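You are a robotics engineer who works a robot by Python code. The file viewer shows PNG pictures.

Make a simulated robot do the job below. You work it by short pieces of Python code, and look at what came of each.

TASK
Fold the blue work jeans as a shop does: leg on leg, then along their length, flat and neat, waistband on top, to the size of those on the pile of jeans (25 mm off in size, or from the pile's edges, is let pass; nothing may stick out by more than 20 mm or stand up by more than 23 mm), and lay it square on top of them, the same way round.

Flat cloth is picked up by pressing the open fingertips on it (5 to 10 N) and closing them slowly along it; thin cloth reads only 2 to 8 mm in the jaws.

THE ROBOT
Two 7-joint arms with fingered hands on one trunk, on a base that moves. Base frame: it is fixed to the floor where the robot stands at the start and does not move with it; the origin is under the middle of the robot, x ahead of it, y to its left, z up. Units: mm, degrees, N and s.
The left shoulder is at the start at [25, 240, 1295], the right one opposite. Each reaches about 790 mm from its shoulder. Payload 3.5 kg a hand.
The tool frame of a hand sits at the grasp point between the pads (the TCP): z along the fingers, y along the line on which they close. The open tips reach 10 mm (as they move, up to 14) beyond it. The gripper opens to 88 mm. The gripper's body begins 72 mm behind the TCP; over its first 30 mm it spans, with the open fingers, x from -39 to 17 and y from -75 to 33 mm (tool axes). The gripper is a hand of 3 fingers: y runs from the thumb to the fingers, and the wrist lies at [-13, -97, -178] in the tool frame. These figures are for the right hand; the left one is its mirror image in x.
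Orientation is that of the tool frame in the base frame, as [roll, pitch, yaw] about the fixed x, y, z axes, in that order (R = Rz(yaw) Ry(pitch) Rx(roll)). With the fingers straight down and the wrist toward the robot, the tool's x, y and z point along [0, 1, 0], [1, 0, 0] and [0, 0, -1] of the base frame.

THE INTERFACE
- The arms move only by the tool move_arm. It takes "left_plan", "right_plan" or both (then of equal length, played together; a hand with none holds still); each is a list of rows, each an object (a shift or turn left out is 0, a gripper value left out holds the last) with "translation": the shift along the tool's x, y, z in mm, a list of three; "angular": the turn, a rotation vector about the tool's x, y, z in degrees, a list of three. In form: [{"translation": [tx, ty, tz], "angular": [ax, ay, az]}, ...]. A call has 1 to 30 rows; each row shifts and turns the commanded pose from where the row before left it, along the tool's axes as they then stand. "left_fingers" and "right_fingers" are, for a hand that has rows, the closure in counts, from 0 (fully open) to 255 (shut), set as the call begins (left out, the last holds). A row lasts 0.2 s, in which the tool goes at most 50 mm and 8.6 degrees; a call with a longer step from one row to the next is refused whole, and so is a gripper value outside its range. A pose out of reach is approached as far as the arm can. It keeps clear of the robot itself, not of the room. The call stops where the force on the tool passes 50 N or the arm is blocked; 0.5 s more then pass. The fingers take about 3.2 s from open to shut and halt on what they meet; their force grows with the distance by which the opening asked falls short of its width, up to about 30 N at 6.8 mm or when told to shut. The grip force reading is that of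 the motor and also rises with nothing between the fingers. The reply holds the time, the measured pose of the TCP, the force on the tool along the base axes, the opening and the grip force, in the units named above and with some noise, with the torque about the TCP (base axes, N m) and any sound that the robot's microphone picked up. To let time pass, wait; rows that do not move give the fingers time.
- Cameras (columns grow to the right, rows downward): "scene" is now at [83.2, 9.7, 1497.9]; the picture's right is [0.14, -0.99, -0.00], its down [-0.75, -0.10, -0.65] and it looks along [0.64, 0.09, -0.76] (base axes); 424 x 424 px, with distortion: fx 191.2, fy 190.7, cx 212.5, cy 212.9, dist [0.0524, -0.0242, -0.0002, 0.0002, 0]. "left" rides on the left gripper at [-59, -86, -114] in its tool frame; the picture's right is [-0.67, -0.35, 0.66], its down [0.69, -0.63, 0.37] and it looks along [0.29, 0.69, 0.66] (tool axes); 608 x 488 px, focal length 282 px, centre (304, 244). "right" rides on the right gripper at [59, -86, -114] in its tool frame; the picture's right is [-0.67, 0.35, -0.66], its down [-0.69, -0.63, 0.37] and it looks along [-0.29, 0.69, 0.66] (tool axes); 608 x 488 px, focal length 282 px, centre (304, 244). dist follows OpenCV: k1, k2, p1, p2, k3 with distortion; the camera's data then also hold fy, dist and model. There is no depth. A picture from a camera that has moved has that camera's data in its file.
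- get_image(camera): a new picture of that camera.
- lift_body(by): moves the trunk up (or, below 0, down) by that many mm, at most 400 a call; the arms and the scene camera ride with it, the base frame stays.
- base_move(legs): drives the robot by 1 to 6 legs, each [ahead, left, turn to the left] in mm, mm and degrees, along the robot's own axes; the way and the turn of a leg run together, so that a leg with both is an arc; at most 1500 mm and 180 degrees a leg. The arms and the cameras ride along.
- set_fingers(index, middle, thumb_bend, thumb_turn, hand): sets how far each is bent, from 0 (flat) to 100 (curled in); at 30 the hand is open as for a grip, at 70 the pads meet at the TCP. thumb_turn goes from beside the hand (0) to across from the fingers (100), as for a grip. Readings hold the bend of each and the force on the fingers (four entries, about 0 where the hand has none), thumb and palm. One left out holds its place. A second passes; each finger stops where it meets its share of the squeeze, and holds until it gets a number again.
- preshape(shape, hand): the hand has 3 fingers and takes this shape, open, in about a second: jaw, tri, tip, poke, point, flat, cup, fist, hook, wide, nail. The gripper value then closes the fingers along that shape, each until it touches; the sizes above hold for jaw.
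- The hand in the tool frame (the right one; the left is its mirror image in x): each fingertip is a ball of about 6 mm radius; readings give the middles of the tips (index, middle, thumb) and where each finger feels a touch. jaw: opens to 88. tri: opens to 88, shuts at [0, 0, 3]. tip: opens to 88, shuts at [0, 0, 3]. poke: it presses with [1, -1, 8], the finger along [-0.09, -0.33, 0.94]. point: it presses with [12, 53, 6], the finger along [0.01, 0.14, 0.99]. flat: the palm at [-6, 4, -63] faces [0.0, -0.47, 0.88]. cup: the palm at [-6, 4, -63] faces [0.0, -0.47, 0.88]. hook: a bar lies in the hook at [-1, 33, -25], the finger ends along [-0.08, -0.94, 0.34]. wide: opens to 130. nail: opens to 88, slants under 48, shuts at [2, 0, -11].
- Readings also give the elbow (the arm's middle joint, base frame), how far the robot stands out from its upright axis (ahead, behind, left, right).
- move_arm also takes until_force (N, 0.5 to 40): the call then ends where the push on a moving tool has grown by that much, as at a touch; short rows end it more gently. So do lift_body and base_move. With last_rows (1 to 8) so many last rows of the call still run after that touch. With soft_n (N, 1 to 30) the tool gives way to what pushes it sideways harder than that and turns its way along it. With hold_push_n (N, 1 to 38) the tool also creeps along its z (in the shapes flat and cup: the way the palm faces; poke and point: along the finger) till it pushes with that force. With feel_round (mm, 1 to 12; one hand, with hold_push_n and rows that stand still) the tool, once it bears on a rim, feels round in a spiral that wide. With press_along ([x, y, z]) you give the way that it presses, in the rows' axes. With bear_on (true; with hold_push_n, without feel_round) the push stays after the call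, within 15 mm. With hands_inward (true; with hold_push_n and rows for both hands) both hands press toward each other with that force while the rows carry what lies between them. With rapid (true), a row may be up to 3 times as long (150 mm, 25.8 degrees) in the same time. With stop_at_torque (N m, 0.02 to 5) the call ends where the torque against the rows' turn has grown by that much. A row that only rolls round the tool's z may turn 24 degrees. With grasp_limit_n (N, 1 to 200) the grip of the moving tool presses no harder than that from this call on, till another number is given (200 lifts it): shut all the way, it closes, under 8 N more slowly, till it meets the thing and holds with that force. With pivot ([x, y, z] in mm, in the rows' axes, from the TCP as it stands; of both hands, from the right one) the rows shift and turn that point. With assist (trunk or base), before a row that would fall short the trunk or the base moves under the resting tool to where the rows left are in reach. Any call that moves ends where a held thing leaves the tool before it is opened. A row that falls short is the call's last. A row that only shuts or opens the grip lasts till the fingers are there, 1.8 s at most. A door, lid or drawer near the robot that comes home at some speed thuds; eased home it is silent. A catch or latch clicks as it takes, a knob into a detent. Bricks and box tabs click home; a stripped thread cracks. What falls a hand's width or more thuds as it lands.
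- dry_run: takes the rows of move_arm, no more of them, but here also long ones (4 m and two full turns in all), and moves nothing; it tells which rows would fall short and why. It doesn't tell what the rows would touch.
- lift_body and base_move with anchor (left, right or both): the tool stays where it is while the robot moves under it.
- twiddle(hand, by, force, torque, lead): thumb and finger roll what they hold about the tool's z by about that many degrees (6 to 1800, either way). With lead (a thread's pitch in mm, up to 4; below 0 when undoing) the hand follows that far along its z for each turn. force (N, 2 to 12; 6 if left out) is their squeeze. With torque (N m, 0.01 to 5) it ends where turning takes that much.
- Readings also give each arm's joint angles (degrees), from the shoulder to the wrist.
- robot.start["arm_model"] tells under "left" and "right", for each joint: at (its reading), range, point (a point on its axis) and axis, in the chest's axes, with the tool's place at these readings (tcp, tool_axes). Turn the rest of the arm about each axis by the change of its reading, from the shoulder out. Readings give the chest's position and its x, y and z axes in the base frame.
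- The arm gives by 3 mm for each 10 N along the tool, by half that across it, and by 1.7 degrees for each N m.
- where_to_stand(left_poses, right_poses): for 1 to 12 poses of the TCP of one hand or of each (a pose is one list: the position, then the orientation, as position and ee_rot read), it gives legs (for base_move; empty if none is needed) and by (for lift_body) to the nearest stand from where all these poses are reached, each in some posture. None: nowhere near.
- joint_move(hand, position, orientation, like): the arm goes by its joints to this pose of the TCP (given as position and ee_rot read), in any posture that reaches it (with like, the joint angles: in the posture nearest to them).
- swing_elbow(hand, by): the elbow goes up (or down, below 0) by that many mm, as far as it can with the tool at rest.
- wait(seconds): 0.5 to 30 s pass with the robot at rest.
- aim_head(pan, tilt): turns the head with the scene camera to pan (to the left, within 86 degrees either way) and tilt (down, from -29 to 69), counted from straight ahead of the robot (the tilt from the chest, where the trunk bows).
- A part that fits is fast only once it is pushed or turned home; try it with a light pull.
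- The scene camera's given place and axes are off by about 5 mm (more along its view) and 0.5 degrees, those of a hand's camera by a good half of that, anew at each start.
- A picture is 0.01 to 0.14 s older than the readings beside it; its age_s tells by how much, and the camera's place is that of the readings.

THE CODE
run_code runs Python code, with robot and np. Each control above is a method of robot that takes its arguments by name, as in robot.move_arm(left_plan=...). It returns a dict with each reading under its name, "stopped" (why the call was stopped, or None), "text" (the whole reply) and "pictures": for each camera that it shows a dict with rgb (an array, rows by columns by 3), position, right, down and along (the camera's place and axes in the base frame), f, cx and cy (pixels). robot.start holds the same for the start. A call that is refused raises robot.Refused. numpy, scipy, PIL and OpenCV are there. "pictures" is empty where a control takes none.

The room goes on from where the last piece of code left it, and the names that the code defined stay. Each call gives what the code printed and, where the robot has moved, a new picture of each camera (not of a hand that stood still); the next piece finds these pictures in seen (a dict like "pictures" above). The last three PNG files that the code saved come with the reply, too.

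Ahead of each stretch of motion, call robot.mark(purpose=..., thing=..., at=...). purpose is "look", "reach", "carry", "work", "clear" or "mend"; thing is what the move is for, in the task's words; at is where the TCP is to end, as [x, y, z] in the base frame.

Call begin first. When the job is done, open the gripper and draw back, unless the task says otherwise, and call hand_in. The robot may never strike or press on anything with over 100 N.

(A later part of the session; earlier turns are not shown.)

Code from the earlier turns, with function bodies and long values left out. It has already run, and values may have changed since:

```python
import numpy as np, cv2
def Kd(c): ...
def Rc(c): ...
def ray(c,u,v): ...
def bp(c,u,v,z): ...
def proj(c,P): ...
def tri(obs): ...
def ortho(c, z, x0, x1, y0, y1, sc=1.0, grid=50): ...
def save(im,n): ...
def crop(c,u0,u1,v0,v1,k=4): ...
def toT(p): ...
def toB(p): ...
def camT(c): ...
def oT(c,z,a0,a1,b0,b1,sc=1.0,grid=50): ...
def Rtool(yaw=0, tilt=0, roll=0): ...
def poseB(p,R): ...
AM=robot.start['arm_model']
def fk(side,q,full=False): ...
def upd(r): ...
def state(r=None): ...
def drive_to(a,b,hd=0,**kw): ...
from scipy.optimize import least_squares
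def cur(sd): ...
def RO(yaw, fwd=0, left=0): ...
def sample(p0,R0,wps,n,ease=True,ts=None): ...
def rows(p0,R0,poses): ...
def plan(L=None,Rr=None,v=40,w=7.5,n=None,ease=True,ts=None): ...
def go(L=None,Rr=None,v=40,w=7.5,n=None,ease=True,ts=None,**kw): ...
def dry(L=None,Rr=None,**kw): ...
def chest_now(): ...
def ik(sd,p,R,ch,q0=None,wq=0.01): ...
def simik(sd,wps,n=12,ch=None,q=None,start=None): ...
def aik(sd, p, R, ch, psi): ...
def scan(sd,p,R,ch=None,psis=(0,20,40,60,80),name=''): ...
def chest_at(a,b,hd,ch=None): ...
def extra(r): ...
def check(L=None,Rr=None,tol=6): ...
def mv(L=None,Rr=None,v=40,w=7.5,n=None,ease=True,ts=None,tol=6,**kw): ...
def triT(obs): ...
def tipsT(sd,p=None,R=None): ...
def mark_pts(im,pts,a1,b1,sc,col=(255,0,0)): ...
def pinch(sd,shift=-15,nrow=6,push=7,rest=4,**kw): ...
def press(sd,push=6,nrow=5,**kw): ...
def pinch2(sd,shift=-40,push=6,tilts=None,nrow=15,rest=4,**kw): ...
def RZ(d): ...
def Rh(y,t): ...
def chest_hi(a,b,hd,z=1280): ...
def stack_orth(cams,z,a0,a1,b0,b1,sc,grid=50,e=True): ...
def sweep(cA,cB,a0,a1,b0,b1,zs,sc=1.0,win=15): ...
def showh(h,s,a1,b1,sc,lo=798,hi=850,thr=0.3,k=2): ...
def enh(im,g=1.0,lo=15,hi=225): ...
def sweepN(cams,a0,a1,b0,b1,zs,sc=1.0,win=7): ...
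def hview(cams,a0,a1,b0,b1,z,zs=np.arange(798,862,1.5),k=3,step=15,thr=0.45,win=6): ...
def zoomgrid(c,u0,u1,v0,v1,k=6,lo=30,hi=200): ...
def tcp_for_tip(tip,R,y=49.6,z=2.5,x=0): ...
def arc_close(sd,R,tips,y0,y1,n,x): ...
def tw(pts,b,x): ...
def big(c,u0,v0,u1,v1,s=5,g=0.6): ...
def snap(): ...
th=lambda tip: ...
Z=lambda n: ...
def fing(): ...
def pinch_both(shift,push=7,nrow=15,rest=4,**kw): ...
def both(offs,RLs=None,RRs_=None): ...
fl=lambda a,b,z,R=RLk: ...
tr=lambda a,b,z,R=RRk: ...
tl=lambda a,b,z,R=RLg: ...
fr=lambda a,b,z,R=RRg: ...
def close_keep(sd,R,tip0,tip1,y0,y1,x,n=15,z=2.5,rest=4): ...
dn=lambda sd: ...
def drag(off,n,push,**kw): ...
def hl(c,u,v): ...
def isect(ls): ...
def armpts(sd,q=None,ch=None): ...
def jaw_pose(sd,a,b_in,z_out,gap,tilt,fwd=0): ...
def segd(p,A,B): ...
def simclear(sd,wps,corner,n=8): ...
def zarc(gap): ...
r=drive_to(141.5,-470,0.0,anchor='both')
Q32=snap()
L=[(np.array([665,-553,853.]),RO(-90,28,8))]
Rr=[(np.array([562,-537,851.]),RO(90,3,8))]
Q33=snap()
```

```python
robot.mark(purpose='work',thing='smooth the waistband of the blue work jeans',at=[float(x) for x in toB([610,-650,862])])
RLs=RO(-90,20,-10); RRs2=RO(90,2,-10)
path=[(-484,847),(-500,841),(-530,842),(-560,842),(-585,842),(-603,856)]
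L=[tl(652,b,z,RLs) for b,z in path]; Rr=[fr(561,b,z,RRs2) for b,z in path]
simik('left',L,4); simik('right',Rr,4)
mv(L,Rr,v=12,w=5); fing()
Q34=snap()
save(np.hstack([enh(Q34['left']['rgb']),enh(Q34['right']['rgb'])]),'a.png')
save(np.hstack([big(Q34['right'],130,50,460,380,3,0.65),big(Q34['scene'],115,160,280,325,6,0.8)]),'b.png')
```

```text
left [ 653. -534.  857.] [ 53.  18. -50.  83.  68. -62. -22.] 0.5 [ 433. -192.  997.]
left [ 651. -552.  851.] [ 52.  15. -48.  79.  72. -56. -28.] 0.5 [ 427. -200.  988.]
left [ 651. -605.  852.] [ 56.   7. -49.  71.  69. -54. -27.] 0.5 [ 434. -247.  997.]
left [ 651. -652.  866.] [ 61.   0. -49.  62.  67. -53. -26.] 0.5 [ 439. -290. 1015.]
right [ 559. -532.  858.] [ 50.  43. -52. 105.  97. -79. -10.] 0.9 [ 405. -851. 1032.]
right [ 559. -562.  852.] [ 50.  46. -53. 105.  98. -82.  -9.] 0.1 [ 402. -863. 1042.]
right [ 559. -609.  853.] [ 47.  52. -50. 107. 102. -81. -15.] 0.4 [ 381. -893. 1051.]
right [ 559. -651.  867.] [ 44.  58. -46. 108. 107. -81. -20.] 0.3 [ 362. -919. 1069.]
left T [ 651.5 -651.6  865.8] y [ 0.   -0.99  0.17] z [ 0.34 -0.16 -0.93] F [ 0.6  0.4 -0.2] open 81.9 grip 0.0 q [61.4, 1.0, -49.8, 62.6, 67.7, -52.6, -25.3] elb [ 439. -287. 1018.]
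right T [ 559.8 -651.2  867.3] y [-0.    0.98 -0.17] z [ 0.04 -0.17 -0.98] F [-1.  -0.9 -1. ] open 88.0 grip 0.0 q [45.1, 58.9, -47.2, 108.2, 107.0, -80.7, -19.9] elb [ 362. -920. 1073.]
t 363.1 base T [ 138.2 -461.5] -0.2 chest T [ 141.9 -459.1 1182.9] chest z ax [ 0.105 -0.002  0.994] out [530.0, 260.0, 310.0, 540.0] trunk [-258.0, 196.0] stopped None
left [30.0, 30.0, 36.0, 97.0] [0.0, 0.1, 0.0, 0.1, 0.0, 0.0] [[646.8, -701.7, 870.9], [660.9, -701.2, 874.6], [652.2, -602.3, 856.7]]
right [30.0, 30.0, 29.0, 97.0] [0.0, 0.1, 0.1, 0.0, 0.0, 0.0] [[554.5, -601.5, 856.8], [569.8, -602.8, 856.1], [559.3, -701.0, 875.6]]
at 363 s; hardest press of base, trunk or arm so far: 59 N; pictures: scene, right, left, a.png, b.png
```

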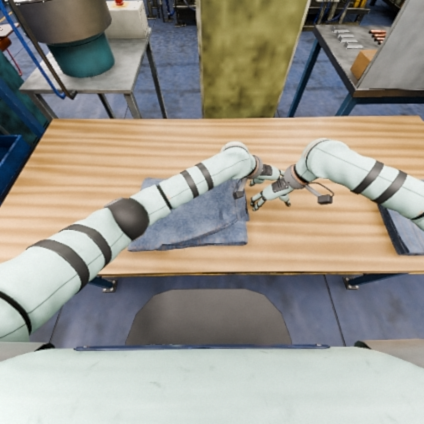

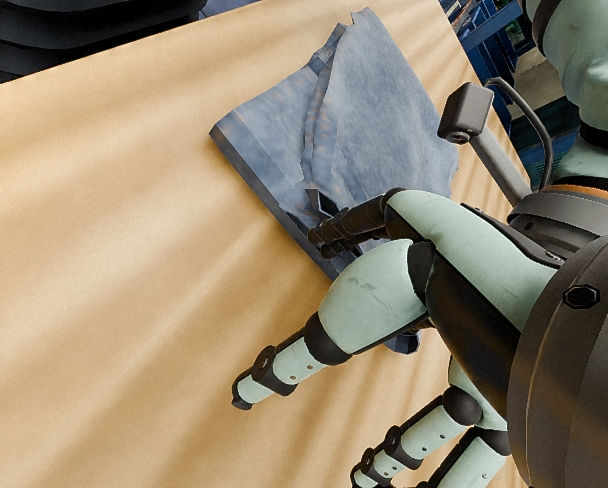

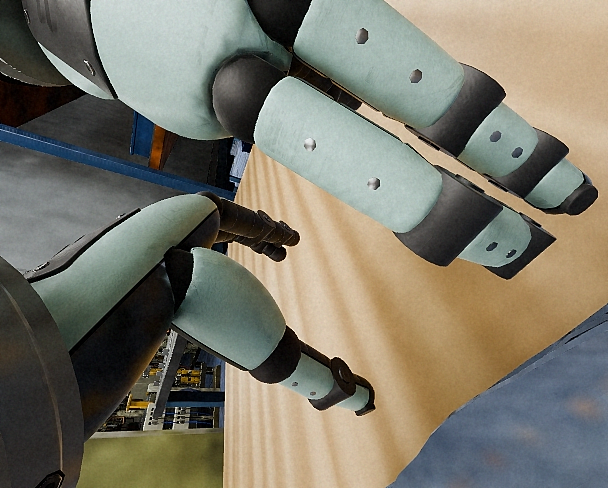

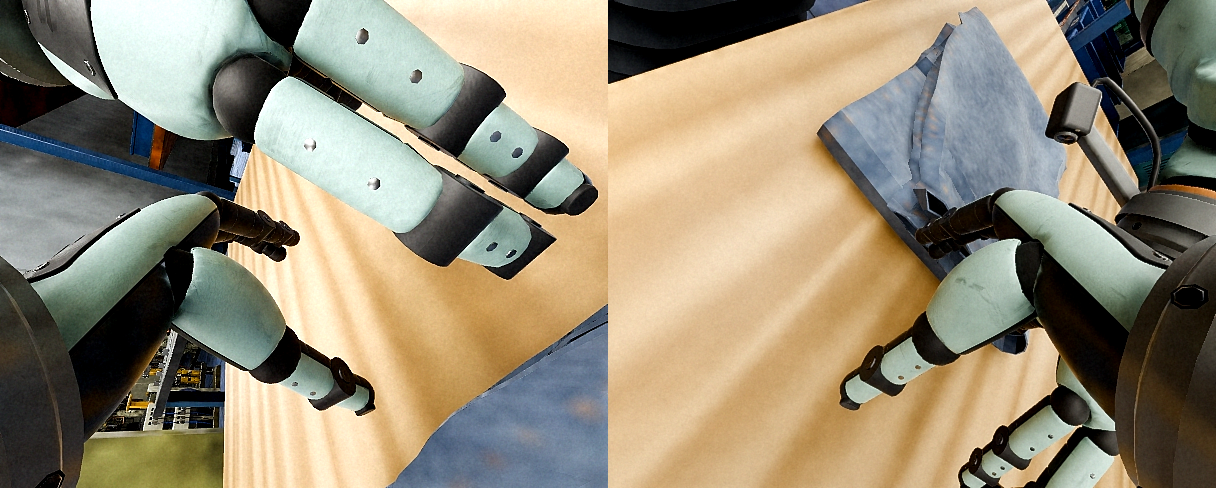

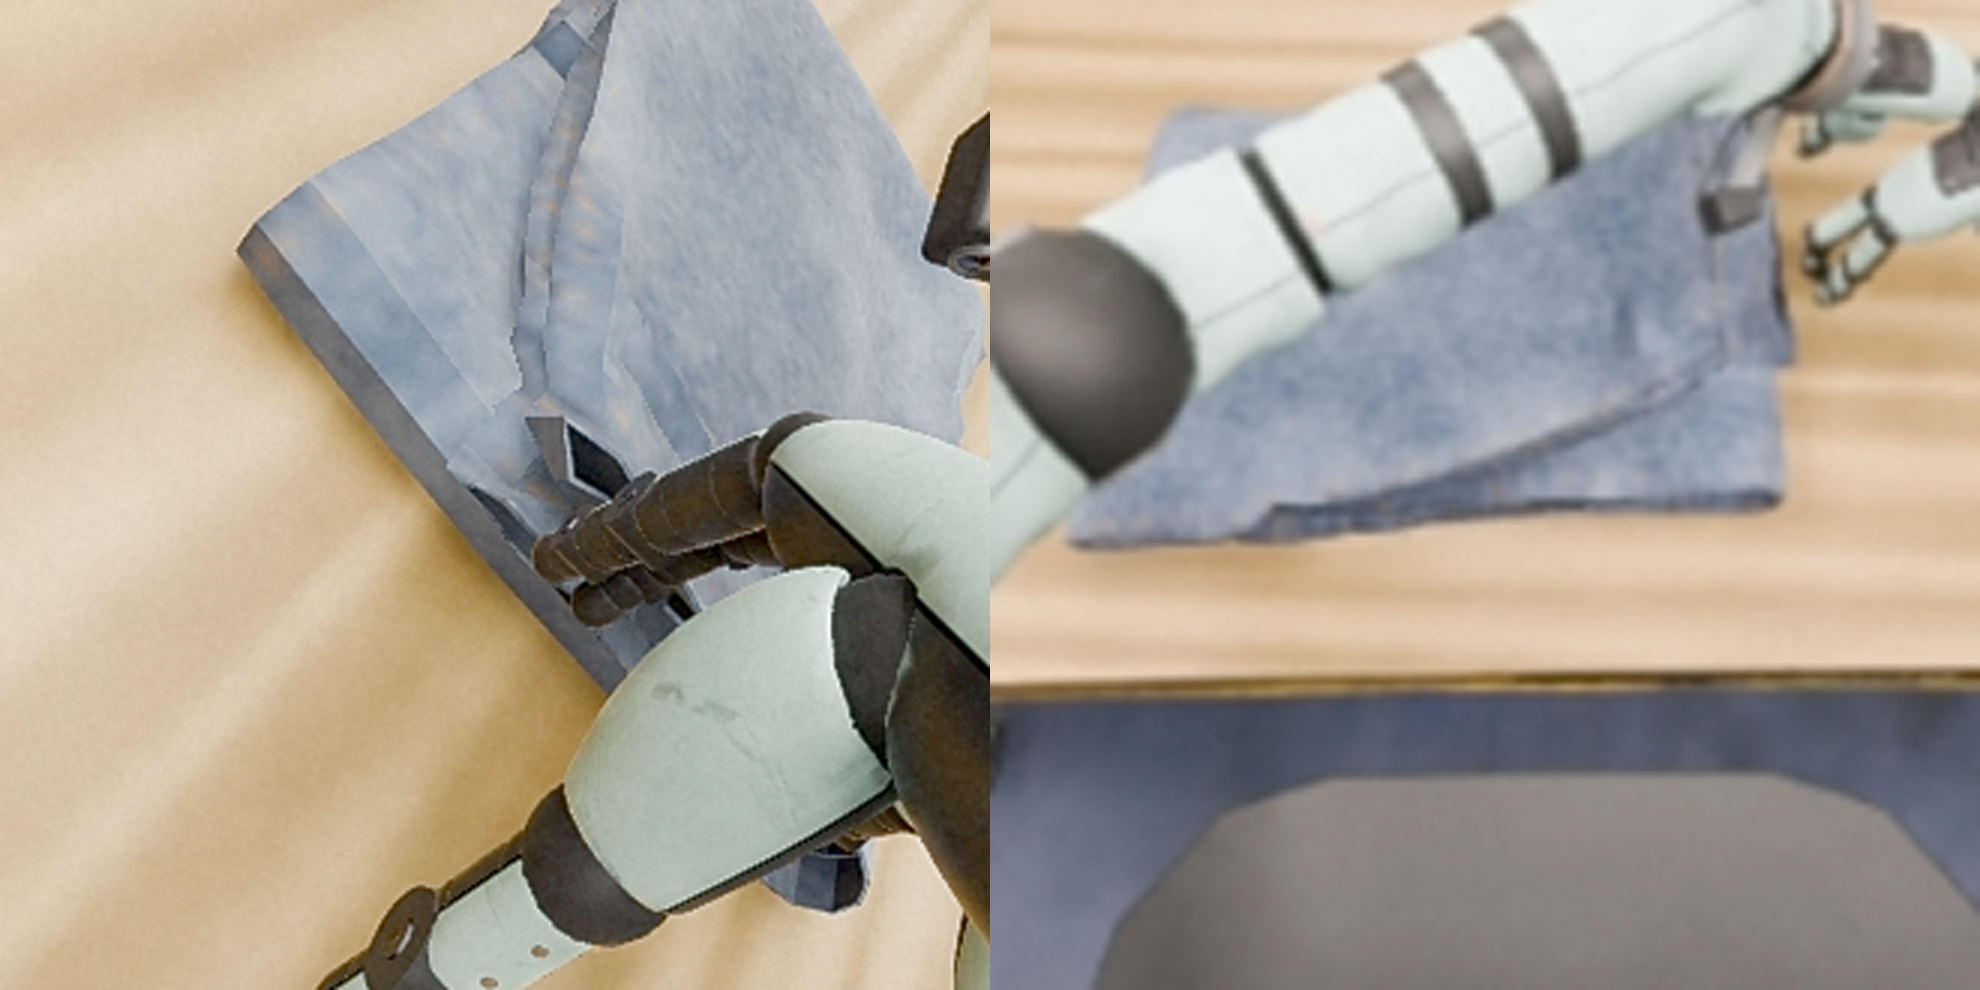

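```python
save(np.hstack([big(Q33['right'],10,165,110,265,9,0.6),big(Q34['right'],195,95,255,155,15,0.6)]),'a.png')
save(np.hstack([big(Q33['right'],215,60,315,160,9,0.6),big(Q34['right'],295,0,385,90,10,0.6)]),'b.png')
save(np.hstack([enh(oT(Q34[k],825,400,770,-640,-180,2,20)) for k in ('right','scene')]),'c.png')
print(np.round(toT(Q34['right']['position'])))
```

```text
[ 497. -716.  992.]
at 363 s; hardest press of base, trunk or arm so far: 59 N; pictures: a.png, b.png, c.png
```

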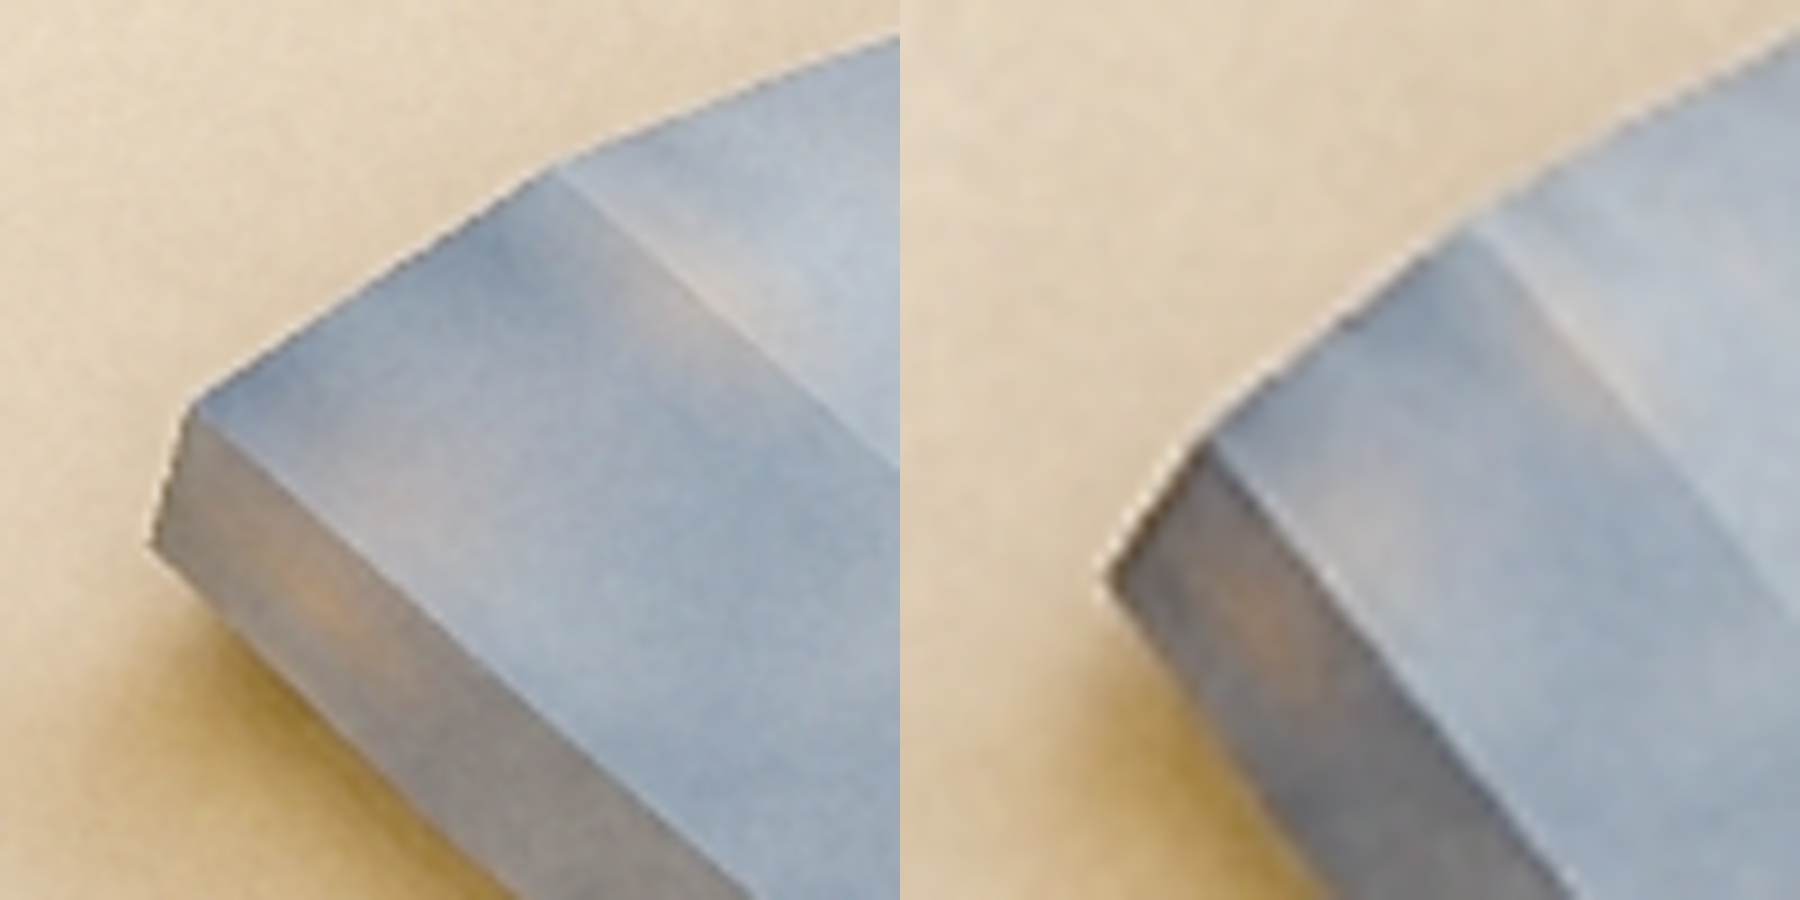

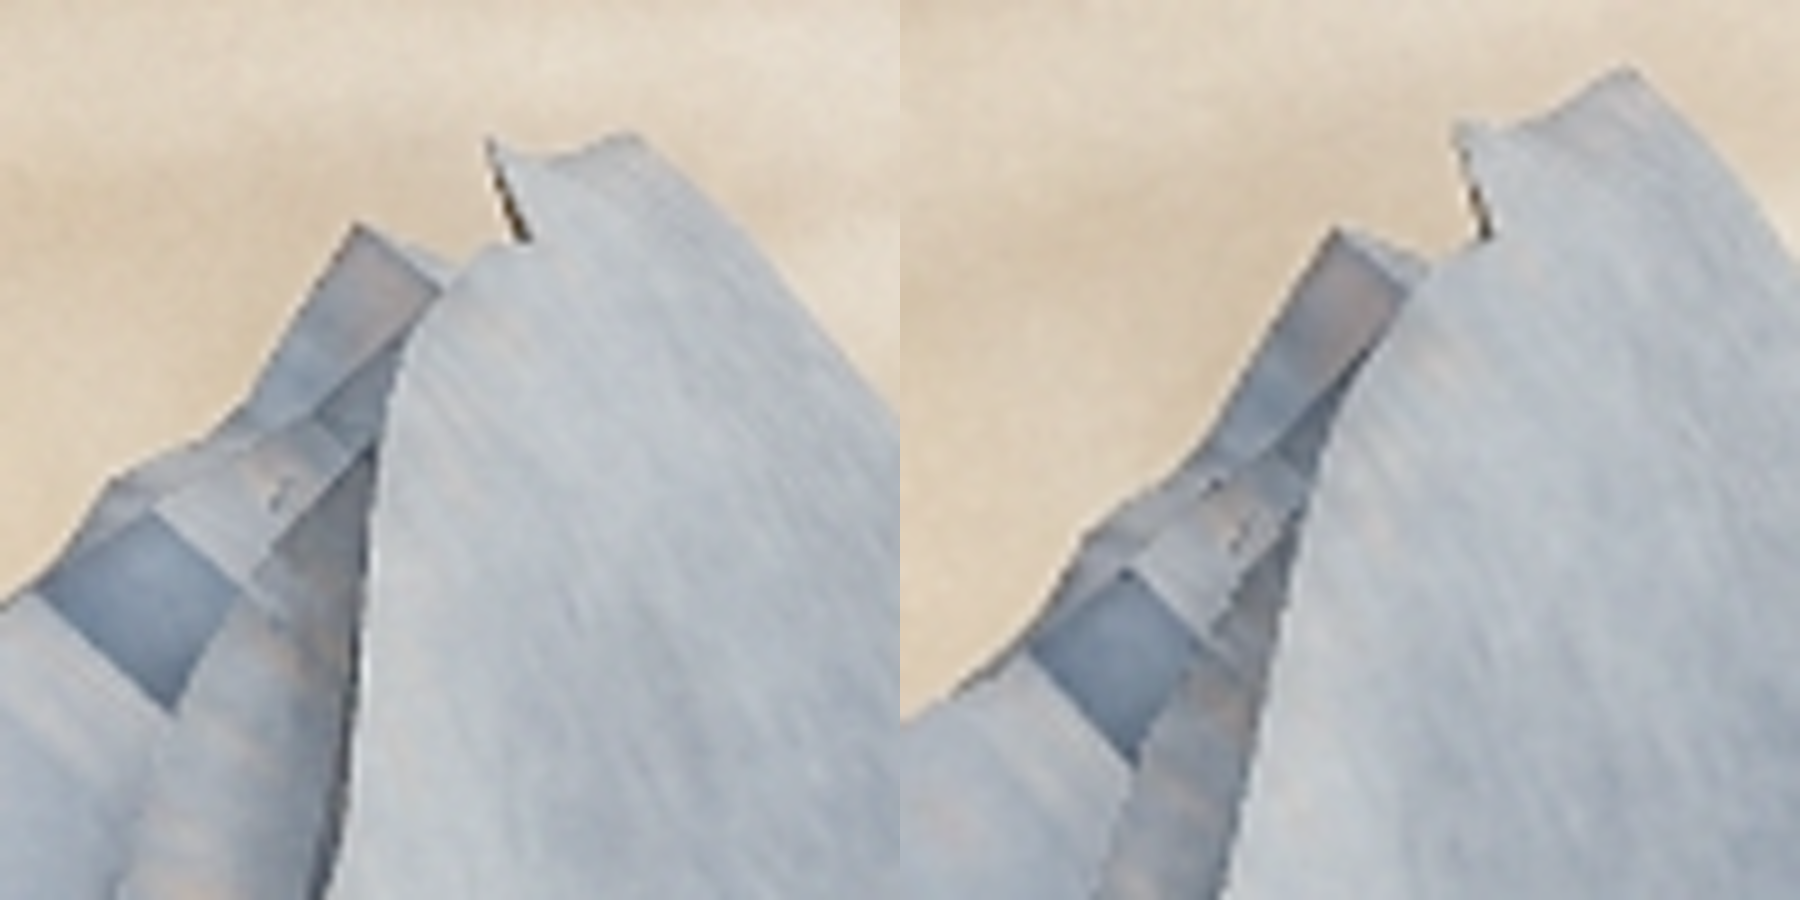

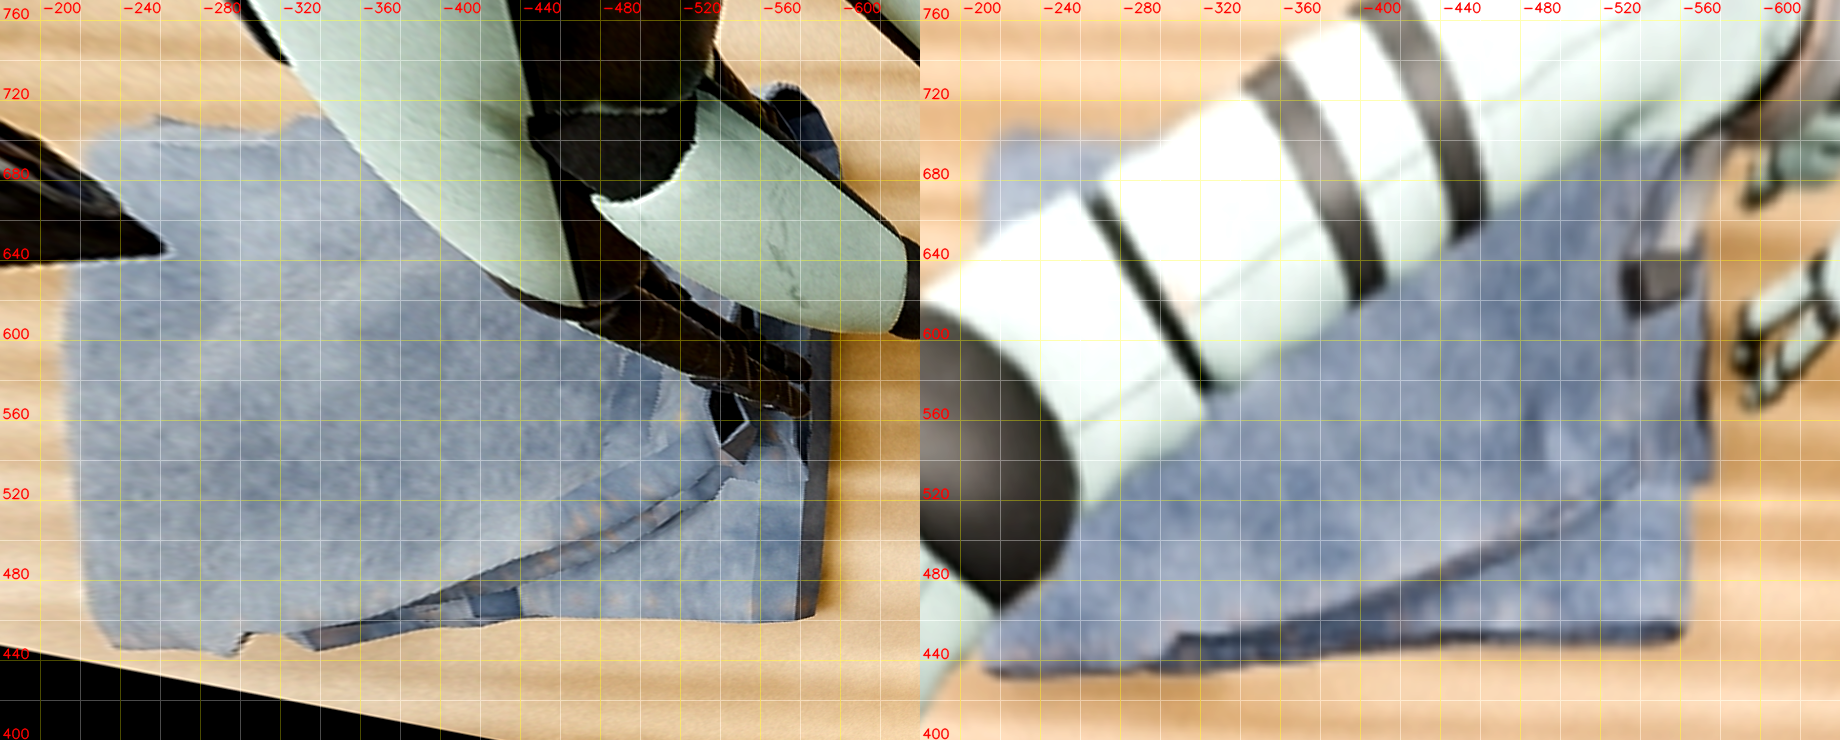

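```python
def px(x0,y0,s,x,y,off=0): return x0+(x-off+0.5)/s-0.5, y0+(y+0.5)/s-0.5
for n_,A,B in (('chamfer top',(557,168),(1475,228)),('facet top',(197,402),(1210,440)),('facet bottom',(152,545),(1105,577))):
    print(n_,triT([(Q33['right'],*px(10,165,9,*A)),(Q34['right'],*px(195,95,15,*B,900))]))
for n_,A,B in (('W/M corner',(632,135),(1630,68)),('notch',(490,140),(1457,125)),('hem corner',(358,225),(1337,230))):
    print(n_,triT([(Q33['right'],*px(215,60,9,*A)),(Q34['right'],*px(295,0,10,*B,900))]))
print(np.round(toT(bp(Q34['right'],*px(195,95,15,1105,577,900),805)),1))
```

```text
chamfer top (array([ 459.1, -559.1,  829.4]), [array([0.9, 2.5]), array([-0.3, -1.5])])
facet top (array([ 458. , -571.9,  819.4]), [array([1.2, 2.2]), array([-0.4, -1.3])])
facet bottom (array([ 457.4, -570.1,  803.7]), [array([0.7, 1.2]), array([-0.3, -0.7])])
W/M corner (array([ 445.5, -233.6,  823.5]), [array([0., 0.]), array([-0. , -0.1])])
notch (array([ 446.9, -329.2,  839.3]), [array([-0.9, -0.2]), array([0.8, 0.1])])
hem corner (array([ 444.8, -337.4,  825. ]), [array([-0., -0.]), array([-0., -0.])])
[ 458.2 -571.4  805. ]
at 363 s; hardest press of base, trunk or arm so far: 59 N; pictures: none, as the robot has not moved
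```

```python
def pair(C,psi,t,s=52,rho=16):
    x=np.array([np.cos(np.radians(psi+90)),np.sin(np.radians(psi+90)),0]); C=np.array(C,float)
    return (C+s*x,Rtool(psi,t,-rho)),(C-s*x,Rtool(psi,t,rho))
def best(sd,p,R,ch,psis=(20,40,60,80)):
    out=[]
    for psi in psis:
        cp,cR=ch; sg=1 if sd=='left' else -1
        b=aik2(sd,p,R,ch,psi)
        if b is not None: out.append((psi,)+b)
    return out
def aik2(sd,p,R,ch,psi):
    cp,cR=ch; sg=1 if sd=='left' else -1
    sh=cp+cR@np.array([38,240*sg,1.]); w=np.array(p)+R@np.array([13*sg,-97,-178.])
    d=w-sh; L=np.linalg.norm(d); u=d/L; l1,l2=302.,288.
    if L>l1+l2-2: return None
    x=(l1*l1-l2*l2+L*L)/(2*L); rr=np.sqrt(max(l1*l1-x*x,0))
    dn=np.array([0,0,-1.]); dn=dn-u*(u@dn); dn/=np.linalg.norm(dn); out=np.cross(u,dn); out*=np.sign(out@(cR[:,1]*sg))
    el=sh+u*x+rr*(np.cos(np.radians(psi))*dn+np.sin(np.radians(psi))*out)
    pt=cR.T@(np.array(p)-cp); Rt=cR.T@R; et=cR.T@(el-cp)
    for q0 in ([50,30,-40,90,90,-100,150],[50,30,-40,90,90,-100,0],[50,30,-40,90,90,-100,75]):
        def f(q):
            P,Q,pts,_=fk(sd,q,True); return np.r_[P-pt,300*cv2.Rodrigues(Rt.T@Q)[0].ravel(),0.3*(pts[3]-et)]
        s=least_squares(f,np.array(q0,float),max_nfev=40); q=s.x.copy()
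        q[:6]=(q[:6]+180)%360-180; q[6]=(q[6]+110)%360-110
        rg=np.array(AM[sd]['range']); mg=np.min(np.minimum(q-rg[:,0],rg[:,1]-q))
        if np.linalg.norm(s.fun[:6])<3 and q[5]<0: return (np.round(q).astype(int).tolist(),int(mg),np.round(el).astype(int).tolist(),int(L))
def show(name,C,psi,t,base,z,psis=(30,60)):
    ch=chest_hi(*base,z); print('==',name,base,z)
    for sd,(p,R) in zip(('left','right'),pair(C,psi,t)):
        o=best(sd,p,R,ch,psis)
        if not o: print('  ',sd,'none')
        for x in o: print('  ',sd,x)
show('scoop',[600,-545,835],-90,-45,(138,-461,0),1182)
show('scoop',[600,-545,835],-90,-45,(125,-380,-15),1182)
show('hang',[600,-330,1230],-90,-25,(125,-380,-15),1300)
show('hang',[560,-450,1230],-90,-25,(125,-380,-15),1375)
show('mid',[540,-380,1240],0,-25,(125,-380,-15),1375)
show('touch',[540,-1370,1200],90,-25,(115,-1370,15),1375)
show('laid',[540,-1050,890],90,-45,(125,-1200,15),1250)
```

```text
== scoop (138, -461, 0) 1182
   left none
   right (30, [23, 21, -30, 118, 73, -131, 195], -23, [300, -785, 912], 356)
   right (60, [39, 40, -51, 119, 76, -109, 205], -32, [364, -853, 990], 356)
== scoop (125, -380, -15) 1182
   left none
   right (30, [32, 17, -29, 105, 73, -125, 175], -2, [245, -719, 927], 411)
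   right (60, [46, 35, -51, 106, 79, -103, 182], -10, [280, -794, 999], 411)
== hang (125, -380, -15) 1300
   left (60, [78, 38, -36, 63, 152, -153, 39], 11, [503, -151, 1312], 551)
   right none
== hang (125, -380, -15) 1375
   left (30, [70, 7, -14, 51, 117, -155, 37], 8, [456, -264, 1337], 571)
   left (60, [75, 18, -39, 51, 126, -132, 24], 32, [468, -240, 1364], 571)
   right none
== mid (125, -380, -15) 1375
   left (60, [48, 49, -28, 118, 120, -133, 134], 25, [445, -27, 1293], 366)
   right (30, [59, 1, -23, 87, 106, -153, 116], 10, [335, -628, 1261], 483)
   right (60, [69, 18, -44, 87, 108, -121, 105], 40, [343, -690, 1322], 483)
== touch (115, -1370, 15) 1375
   left none
   right (60, [64, 30, -40, 71, 130, -131, 28], 32, [468, -1595, 1320], 528)
== laid (125, -1200, 15) 1250
   left (30, [22, 18, -34, 112, 70, -125, 178], -5, [193, -860, 984], 380)
   left (60, [38, 36, -55, 113, 75, -103, 187], -15, [240, -782, 1057], 380)
   right none
at 363 s; hardest press of base, trunk or arm so far: 59 N; pictures: none, as the robot has not moved
```

```python
def show1(name,sd,p,R,base,z,psis=(20,40,60)):
    ch=chest_hi(*base,z); print('==',name,sd,p,base,z)
    o=best(sd,p,R,ch,psis)
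    if not o: print('   none')
    for x in o: print('  ',x)
show1('scoop','right',[577,-540,840],Rtool(90,40),(138,-520,0),1182)
show1('lift edge','left',[652,-540,842],RO(-90,8,32),(138,-520,0),1182)
show1('half up','right',[577,-500,1040],Rtool(90,20),(138,-520,0),1182)
show1('hang','right',[577,-500,1230],Rtool(90,15),(138,-520,0),1372)
show1('mid','right',[570,-740,1240],Rtool(0,15),(138,-520,0),1372)
show1('end spin','right',[540,-950,1240],Rtool(-55,15),(138,-520,0),1372)
for base in ((115,-900,-30),(115,-1000,-35),(115,-850,-40)):
    show1('touch','right',[562,-1365,1200],Rtool(-90,15),base,1372)
for base in ((115,-600,-30),(115,-700,-35),(115,-550,-40)):
    show1('laid','right',[562,-1045,885],Rtool(-90,35),base,1200)
```

```text
== scoop right [577, -540, 840] (138, -520, 0) 1182
   (20, [25, 13, -12, 83, 117, -89, -53], 35, [313, -807, 910], 485)
   (40, [29, 25, -27, 83, 126, -72, -61], 37, [333, -856, 934], 485)
   (60, [36, 35, -44, 83, 140, -58, -72], 24, [360, -892, 971], 485)
== lift edge left [652, -540, 842] (138, -520, 0) 1182
   (20, [57, -8, -22, 61, 57, -119, -13], 15, [416, -375, 1010], 548)
   (40, [62, 1, -37, 61, 71, -113, -8], 23, [437, -349, 1028], 548)
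   (60, [68, 8, -53, 61, 82, -103, -5], 30, [455, -332, 1057], 548)
== half up right [577, -500, 1040] (138, -520, 0) 1182
   (20, [49, 11, -11, 105, 109, -114, 7], 33, [413, -772, 982], 420)
   (40, [53, 26, -24, 105, 110, -93, 1], 38, [429, -832, 1018], 420)
   (60, [61, 39, -39, 106, 113, -72, -6], 38, [441, -877, 1073], 420)
== hang right [577, -500, 1230] (138, -520, 0) 1372
   (20, [47, 7, -12, 89, 107, -117, 1], 30, [386, -756, 1210], 472)
   (40, [51, 20, -26, 90, 111, -98, -5], 43, [399, -807, 1241], 472)
   (60, [58, 31, -41, 90, 117, -80, -11], 46, [409, -845, 1288], 472)
== mid right [570, -740, 1240] (138, -520, 0) 1372
   (20, [26, 19, -3, 133, 64, -136, 71], 11, [307, -843, 1143], 297)
   (40, [28, 37, -12, 133, 69, -126, 83], 11, [307, -919, 1187], 297)
   (60, [34, 54, -23, 133, 70, -113, 92], 10, [306, -976, 1254], 297)
== end spin right [540, -950, 1240] (138, -520, 0) 1372
   (20, [23, 27, 11, 126, 53, -159, 103], 4, [290, -888, 1151], 327)
   (40, [21, 44, 2, 125, 81, -170, 133], -5, [270, -959, 1194], 327)
   (60, [22, 61, -9, 125, 87, -156, 141], 7, [254, -1011, 1259], 327)
== touch right [562, -1365, 1200] (115, -900, -30) 1372
   (20, [64, 0, -9, 49, 9, -123, 115], 23, [268, -1190, 1293], 572)
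   (40, [66, 7, -25, 49, 30, -129, 125], 30, [264, -1212, 1305], 572)
   (60, [70, 13, -42, 49, 50, -130, 134], 33, [262, -1228, 1324], 572)
== touch right [562, -1365, 1200] (115, -1000, -35) 1372
   (20, [68, -14, -11, 45, 10, -131, 126], 8, [264, -1230, 1304], 577)
== touch right [562, -1365, 1200] (115, -850, -40) 1372
   none
== laid right [562, -1045, 885] (115, -600, -30) 1200
   (20, [51, -5, -22, 51, -18, -116, 129], 18, [263, -873, 1010], 565)
   (40, [55, 2, -38, 51, 5, -125, 140], 24, [267, -899, 1024], 565)
   (60, [61, 8, -54, 51, 28, -132, 152], 19, [275, -918, 1044], 565)
== laid right [562, -1045, 885] (115, -700, -35) 1200
   none
== laid right [562, -1045, 885] (115, -550, -40) 1200
   none
at 363 s; hardest press of base, trunk or arm so far: 59 N; pictures: none, as the robot has not moved
```

```python
for base in ((160,-850,0),(160,-750,0),(140,-850,-12),(125,-850,-20)):
    show1('touch','right',[562,-1365,1200],Rtool(-90,10),base,1372,(20,40))
for base in ((160,-550,0),(160,-450,0),(140,-600,-12),(125,-600,-20)):
    show1('laid','right',[562,-1045,885],Rtool(-90,35),base,1200,(20,40))
for base in ((160,-750,0),(140,-750,-12)):
    show1('halfway','right',[562,-1200,1080],Rtool(-90,20),base,1250,(20,40))
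```

```text
== touch right [562, -1365, 1200] (160, -850, 0) 1372
   none
== touch right [562, -1365, 1200] (160, -750, 0) 1372
   (20, [27, 38, 22, 89, 31, -138, 104], 26, [321, -1168, 1197], 466)
== touch right [562, -1365, 1200] (140, -850, -12) 1372
   (20, [42, 23, 1, 83, 34, -149, 121], 14, [302, -1216, 1212], 489)
   (40, [43, 35, -14, 83, 64, -160, 145], 4, [287, -1263, 1240], 489)
== touch right [562, -1365, 1200] (125, -850, -20) 1372
   (20, [53, 16, -4, 66, 23, -134, 114], 29, [285, -1197, 1252], 537)
   (40, [55, 26, -21, 67, 47, -140, 129], 24, [274, -1232, 1273], 537)
== laid right [562, -1045, 885] (160, -550, 0) 1200
   (20, [12, 17, 3, 102, -13, -124, 117], 40, [268, -877, 915], 419)
== laid right [562, -1045, 885] (160, -450, 0) 1200
   (20, [13, 21, 17, 93, -20, -102, 103], 43, [273, -799, 925], 447)
   (40, [11, 35, 3, 93, 1, -117, 121], 47, [262, -858, 954], 447)
== laid right [562, -1045, 885] (140, -600, -12) 1200
   (20, [28, 12, -15, 87, -8, -132, 128], 31, [267, -910, 936], 474)
== laid right [562, -1045, 885] (125, -600, -20) 1200
   (20, [39, 5, -20, 72, -12, -126, 128], 28, [263, -897, 963], 518)
   (40, [44, 15, -35, 73, 17, -142, 147], 22, [272, -940, 985], 518)
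== halfway right [562, -1200, 1080] (160, -750, 0) 1250
   none
== halfway right [562, -1200, 1080] (140, -750, -12) 1250
   none
at 363 s; hardest press of base, trunk or arm so far: 59 N; pictures: none, as the robot has not moved
```

```python
for base in ((145,-250,0),(145,-180,0),(135,-330,-15)):
    show1('scoop','right',[577,-545,838],Rtool(-90,-45),base,1182,(20,40))
    show1('lift edge','left',[490,-533,830],Rtool(-90,-22),base,1182,(30,50))
base=(135,-330,-15)
show1('half up','right',[577,-560,1000],Rtool(-90,-30),base,1182,(20,40,60))
show1('hang','right',[577,-560,1190],Rtool(-90,-20),base,1372,(20,40,60))
show1('mid','right',[577,-600,1200],Rtool(0,-20),base,1372,(40,60))
show1('end spin','right',[560,-600,1230],Rtool(90,-20),base,1372,(40,60))
show1('touch','right',[562,-1365,1200],Rtool(90,-20),(150,-1130,0),1372,(40,60))
show1('laid','right',[562,-1045,885],Rtool(90,-45),(150,-1050,0),1250,(40,60))
```

```text
== scoop right [577, -545, 838] (145, -250, 0) 1182
   (20, [21, 22, 10, 103, 108, -166, 172], -2, [300, -597, 918], 416)
   (40, [20, 37, -2, 103, 102, -139, 162], 9, [294, -661, 952], 416)
== lift edge left [490, -533, 830] (145, -250, 0) 1182
   none
== scoop right [577, -545, 838] (145, -180, 0) 1182
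   (20, [21, 26, 19, 96, 104, -163, 158], 0, [301, -549, 928], 440)
   (40, [18, 40, 6, 96, 102, -139, 150], 21, [285, -607, 960], 440)
== lift edge left [490, -533, 830] (145, -180, 0) 1182
   none
== scoop right [577, -545, 838] (135, -330, -15) 1182
   (20, [38, 11, -14, 89, 89, -148, 165], 7, [293, -646, 944], 471)
   (40, [43, 24, -28, 89, 94, -131, 164], 7, [299, -700, 973], 471)
== lift edge left [490, -533, 830] (135, -330, -15) 1182
   (30, [49, -5, -43, 79, 69, -115, 25], 17, [420, -240, 973], 499)
   (50, [59, 3, -55, 79, 78, -104, 30], 25, [461, -226, 1006], 499)
== half up right [577, -560, 1000] (135, -330, -15) 1182
   none
== hang right [577, -560, 1190] (135, -330, -15) 1372
   none
== mid right [577, -600, 1200] (135, -330, -15) 1372
   (40, [53, 25, -22, 87, 97, -141, 77], 23, [311, -697, 1258], 482)
   (60, [59, 36, -38, 87, 101, -122, 74], 41, [304, -734, 1303], 482)
== end spin right [560, -600, 1230] (135, -330, -15) 1372
   (40, [59, 25, -21, 77, 137, -159, 10], 4, [327, -691, 1293], 513)
   (60, [65, 35, -37, 77, 132, -132, -8], 31, [319, -722, 1331], 513)
== touch right [562, -1365, 1200] (150, -1130, 0) 1372
   (40, [41, 37, -13, 101, 145, -164, 30], 0, [371, -1513, 1235], 431)
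   (60, [47, 50, -28, 101, 131, -129, 6], 33, [365, -1557, 1288], 431)
== laid right [562, -1045, 885] (150, -1050, 0) 1250
   (40, [52, -1, -46, 69, 81, -135, 18], 21, [408, -1222, 1066], 527)
   (60, [60, 5, -60, 70, 91, -122, 19], 28, [435, -1238, 1099], 527)
at 363 s; hardest press of base, trunk or arm so far: 59 N; pictures: none, as the robot has not moved
```

```python
def opp(C,psi,t,s=50,rl=0,rr=0):
    # psi: heading in which the hands point (into the packet); left hand on the left
    x=np.array([np.cos(np.radians(psi+90)),np.sin(np.radians(psi+90)),0]); C=np.array(C,float)
    return (C+s*x,Rtool(psi+180,-t,rl)),(C-s*x,Rtool(psi,t,rr))
def aik3(sd,p,R,ch,psi,q7s=(-150,-60,40,130)):
    cp,cR=ch; sg=1 if sd=='left' else -1
    sh=cp+cR@np.array([38,240*sg,1.]); w=np.array(p)+R@np.array([13*sg,-97,-178.])
    d=w-sh; L=np.linalg.norm(d); u=d/L; l1,l2=302.,288.
    if L>l1+l2-2: return ('far',int(L))
    x=(l1*l1-l2*l2+L*L)/(2*L); rr=np.sqrt(max(l1*l1-x*x,0))
    dn=np.array([0,0,-1.]); dn=dn-u*(u@dn); dn/=np.linalg.norm(dn); out=np.cross(u,dn); out*=np.sign(out@(cR[:,1]*sg))
    el=sh+u*x+rr*(np.cos(np.radians(psi))*dn+np.sin(np.radians(psi))*out)
    pt=cR.T@(np.array(p)-cp); Rt=cR.T@R; et=cR.T@(el-cp)
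    for q7 in q7s:
        def f(q):
            P,Q,pts,_=fk(sd,q,True); return np.r_[P-pt,300*cv2.Rodrigues(Rt.T@Q)[0].ravel(),0.3*(pts[3]-et)]
        s=least_squares(f,np.array([50,30,-40,90,80,-100,q7],float),max_nfev=40); q=(s.x+180)%360-180
        rg=np.array(AM[sd]['range']); mg=np.min(np.minimum(q-rg[:,0],rg[:,1]-q))
        if np.linalg.norm(s.fun[:6])<3 and q[5]<0: return (np.round(q).astype(int).tolist(),int(mg),np.round(el).astype(int).tolist(),int(L))
    return ('bend',int(L))
def show2(name,C,psi,t,base,z,pl=(40,70),pr=(20,40),**kw):
    ch=chest_hi(*base,z); print('==',name,C,psi,t,base,z)
    for sd,(p,R),ps in zip(('left','right'),opp(C,psi,t,**kw),(pl,pr)):
        for x in ps: print('  ',sd,x,aik3(sd,p,R,ch,x))
show2('scoop',[600,-545,838],90,42,(145,-540,0),1182)
show2('hang',[570,-500,1190],90,42,(145,-540,0),1372)
show2('mid',[640,-560,1200],0,50,(145,-540,0),1372)
show2('turned',[640,-760,1220],-50,50,(145,-540,0),1372)
show2('touch',[540,-1340,1190],-90,45,(110,-850,-40),1372)
show2('laid',[540,-1045,885],-90,45,(110,-620,-40),1200)
```

```text
== scoop [600, -545, 838] 90 42 (145, -540, 0) 1182
   left 40 ([53, 3, -46, 81, 91, -143, 30], 20, [419, -348, 986], 494)
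   left 70 ([68, 13, -67, 82, 99, -118, 27], 36, [464, -322, 1052], 494)
   right 20 ([39, 10, -11, 60, 122, -89, -62], 33, [385, -800, 948], 547)
   right 40 ([42, 19, -28, 60, 135, -77, -69], 29, [398, -832, 965], 547)
== hang [570, -500, 1190] 90 42 (145, -540, 0) 1372
   left 40 ('bend', 464)
   left 70 ([70, 21, -55, 93, 131, -144, 46], 19, [436, -284, 1319], 464)
   right 20 ([40, 8, -13, 74, 116, -87, -38], 31, [372, -788, 1182], 514)
   right 40 ([44, 19, -28, 74, 127, -72, -45], 36, [386, -830, 1207], 514)
== mid [640, -560, 1200] 0 50 (145, -540, 0) 1372
   left 40 ([57, 8, -32, 87, 106, -160, -56], 4, [415, -320, 1251], 481)
   left 70 ([70, 23, -54, 87, 106, -126, -67], 37, [436, -274, 1324], 481)
   right 20 ([17, 9, -34, 116, -20, -69, 65], 28, [265, -804, 1101], 365)
   right 40 ([26, 21, -45, 116, -12, -82, 85], 27, [311, -859, 1139], 365)
== turned [640, -760, 1220] -50 50 (145, -540, 0) 1372
   left 40 ('far', 613)
   left 70 ('far', 613)
   right 20 ([19, 9, -27, 115, -27, -116, 92], 28, [279, -808, 1108], 368)
   right 40 ([27, 23, -39, 116, 0, -142, 116], 22, [317, -868, 1146], 368)
== touch [540, -1340, 1190] -90 45 (110, -850, -40) 1372
   left 40 ('far', 696)
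   left 70 ('far', 696)
   right 20 ([49, -7, -21, 58, -29, -108, 111], 15, [192, -1119, 1215], 552)
   right 40 ([54, 0, -36, 58, -6, -120, 122], 23, [189, -1150, 1232], 552)
== laid [540, -1045, 885] -90 45 (110, -620, -40) 1200
   left 40 ('far', 607)
   left 70 ('far', 607)
   right 20 ([44, -10, -35, 57, -27, -119, 132], 12, [192, -874, 980], 552)
   right 40 ([50, -4, -49, 57, -1, -132, 145], 19, [199, -905, 996], 552)
at 363 s; hardest press of base, trunk or arm so far: 59 N; pictures: none, as the robot has not moved
```

```python
for rl in (0,20,-20):
    R=Rtool(90,-45,rl); print('left roll',rl,'wrist off',np.round(R@[13,-97,-178.]),'flange',np.round(R@[0,.6,.8],2))
for rr in (0,20,-20):
    R=Rtool(-90,45,rr); print('right roll',rr,'wrist off',np.round(R@[-13,-97,-178.]),'flange',np.round(R@[0,.6,.8],2))
for base in ((120,-1000,-30),(115,-1030,-40)):
    show2('touch',[540,-1340,1190],-90,45,base,1372,pl=(55,80),pr=(0,20),rl=-15,rr=15)
for base in ((120,-700,-30),(115,-730,-40)):
    show2('laid',[540,-1045,885],-90,45,base,1200,pl=(40,70),pr=(0,20),rl=-15,rr=15)
show2('scoop',[600,-545,838],90,42,(145,-500,0),1150,rl=-15,rr=15)
```

```text
left roll 0 wrist off [-13.  57. 194.] flange [-0.   -0.14 -0.99]
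left roll 20 wrist off [ 49.  53. 190.] flange [-0.27 -0.11 -0.96]
left roll -20 wrist off [-73.  47. 184.] flange [ 0.27 -0.11 -0.96]
right roll 0 wrist off [-13. 194.  57.] flange [ 0.   -0.99 -0.14]
right roll 20 wrist off [-73. 184.  47.] flange [ 0.27 -0.96 -0.11]
right roll -20 wrist off [ 49. 190.  53.] flange [-0.27 -0.96 -0.11]
== touch [540, -1340, 1190] -90 45 (120, -1000, -30) 1372
   left 55 ('bend', 580)
   left 80 ('bend', 580)
   right 0 ([23, -16, -26, 91, -48, -108, 105], 6, [168, -1184, 1128], 459)
   right 20 ([31, -4, -37, 91, -22, -129, 121], 18, [179, -1247, 1139], 459)
== touch [540, -1340, 1190] -90 45 (115, -1030, -40) 1372
   left 55 ([64, 19, -39, 74, 94, -131, -125], 32, [501, -1015, 1296], 519)
   left 80 ([74, 29, -61, 74, 102, -112, -128], 44, [520, -1003, 1352], 519)
   right 0 ([27, -25, -32, 79, -49, -107, 110], -1, [159, -1186, 1152], 496)
   right 20 ([36, -15, -43, 79, -24, -125, 123], 8, [169, -1239, 1162], 496)
== laid [540, -1045, 885] -90 45 (120, -700, -30) 1200
   left 40 ([64, -3, -36, 55, 60, -110, -146], 20, [452, -718, 1063], 559)
   left 70 ([74, 6, -59, 56, 79, -99, -140], 29, [481, -712, 1102], 559)
   right 0 ([20, -10, -33, 84, -49, -108, 125], 13, [148, -908, 918], 479)
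   right 20 ([28, 0, -45, 84, -23, -128, 140], 23, [164, -965, 926], 479)
== laid [540, -1045, 885] -90 45 (115, -730, -40) 1200
   left 40 ([51, 14, -34, 81, 70, -124, -132], 37, [495, -715, 1015], 496)
   left 70 ([64, 27, -58, 82, 83, -106, -126], 45, [544, -707, 1080], 496)
   right 0 ([25, -19, -40, 70, -50, -108, 130], 4, [148, -911, 940], 517)
   right 20 ([34, -11, -51, 71, -25, -125, 142], 12, [162, -957, 948], 517)
== scoop [600, -545, 838] 90 42 (145, -500, 0) 1150
   left 40 ([64, -4, -41, 66, 107, -149, 44], 14, [443, -353, 993], 536)
   left 70 ([76, 6, -63, 67, 115, -123, 34], 29, [474, -331, 1044], 536)
   right 20 ([48, 13, -6, 51, 135, -113, -44], 29, [427, -764, 949], 566)
   right 40 ([50, 21, -23, 51, 146, -102, -52], 17, [434, -789, 962], 566)
at 363 s; hardest press of base, trunk or arm so far: 59 N; pictures: none, as the robot has not moved
```

```python
robot.mark(purpose='reach',thing='waistband end of the folded jeans',at=[float(x) for x in toB([600,-550,840])])
RLc=Rtool(-90,-40); RRc=Rtool(90,42)
L=[(np.array([645,-600,895.]),RO(-90,15,0)),(np.array([565,-570,900.]),RO(-90,4,28)),fl(550,-606,835,RLc),fl(550,-598,812,RLc)]
Rr=[(np.array([565,-735,880.]),RO(90,2,5)),(np.array([640,-730,875.]),RO(90,0,30)),tr(643,-680,828,RRc),tr(643,-612,812,RRc)]
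ts=[0,0.25,0.58,0.82,1]
simik('left',L,5); simik('right',Rr,5)
dry(L,Rr,v=30,w=6,ts=ts)
```

```text
left [ 647. -607.  892.] [ 65.   7. -50.  70.  75. -68. -16.] 0.8 [ 459. -262. 1036.]
left [ 628. -586.  898.] [ 69.   8. -54.  72.  81. -81.  -4.] 0.7 [ 470. -264. 1057.]
left [ 587. -573.  900.] [ 74.   8. -60.  74.  90. -95.  10.] 0.8 [ 477. -276. 1077.]
left [ 557. -570.  895.] [  79.    3.  -65.   69.   99. -106.   20.] 0.6 [ 476. -308. 1094.]
left [ 547. -562.  846.] [  77.   -3.  -70.   58.   99. -107.   19.] 0.7 [ 459. -334. 1078.]
right [ 563. -727.  879.] [ 33.  66. -33. 101. 125. -80. -43.] 1.3 [ 312. -953. 1076.]
right [ 592. -734.  879.] [ 32.  60. -28.  85. 140. -87. -56.] 1.2 [ 321. -936. 1050.]
right [ 640. -730.  875.] [  41.   48.  -26.   58.  156. -102.  -63.] 2.6 [ 367. -890. 1029.]
right [ 643. -666.  866.] [  40.   40.  -25.   56.  157. -100.  -67.] 0.2 [ 375. -858. 1004.]
right [ 643. -576.  846.] [ 40.  31. -27.  58. 150. -89. -70.] 0.6 [ 381. -816.  979.]
19 rows: every row is in reach
left fingertips at the last pose, as now bent (base frame): [[646.0, -485.0, 812.0], [660.0, -481.0, 811.0], [636.0, -409.0, 877.0]]
right fingertips at the last pose, as now bent (base frame): [[728.0, -406.0, 878.0], [743.0, -402.0, 878.0], [748.0, -479.0, 812.0]]
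at 363 s; hardest press of base, trunk or arm so far: 59 N; pictures: scene
```

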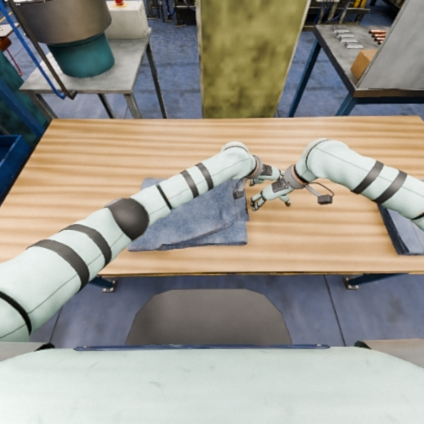

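```python
mv(L,Rr,v=30,w=6,ts=ts); fing()
Q35=snap()
save(np.hstack([enh(Q35['left']['rgb']),enh(Q35['right']['rgb'])]),'a.png')
save(np.hstack([big(Q35['right'],0,100,400,488,2.4,0.65),big(Q35['left'],200,100,600,488,2.4,0.65)]),'b.png')
```

```text
left T [ 547.1 -562.2  846. ] y [ 0.   -0.77 -0.64] z [-0.    0.64 -0.77] F [-0.4  0.3  0.4] open 81.9 grip 0.0 q [81.7, -1.5, -76.7, 59.3, 103.9, -101.2, 18.7] elb [ 466. -332. 1098.]
right T [ 642.7 -575.4  846.4] y [-0.    0.74  0.67] z [-0.    0.67 -0.74] F [-0.8 -2.3 -1.1] open 88.0 grip 0.1 q [37.9, 26.2, -17.3, 59.1, 141.5, -94.8, -64.2] elb [ 372. -800.  965.]
t 369.9 base T [ 138.2 -461.5] -0.2 chest T [ 142.1 -459.1 1182.7] chest z ax [ 0.106 -0.002  0.994] out [580.0, 260.0, 310.0, 410.0] trunk [-258.0, 196.0] stopped None
left [30.0, 30.0, 36.0, 97.0] [0.0, 0.0, 0.0, 0.0, 0.1, 0.0] [[541.6, -599.7, 812.5], [556.1, -599.0, 811.4], [547.4, -523.3, 877.5]]
right [30.0, 30.0, 29.0, 97.0] [0.0, 0.0, 0.1, 0.0, 0.0, 0.0] [[637.3, -536.6, 879.2], [652.6, -536.5, 877.3], [642.1, -612.7, 812.4]]
at 370 s; hardest press of base, trunk or arm so far: 59 N; pictures: scene, right, left, a.png, b.png
```

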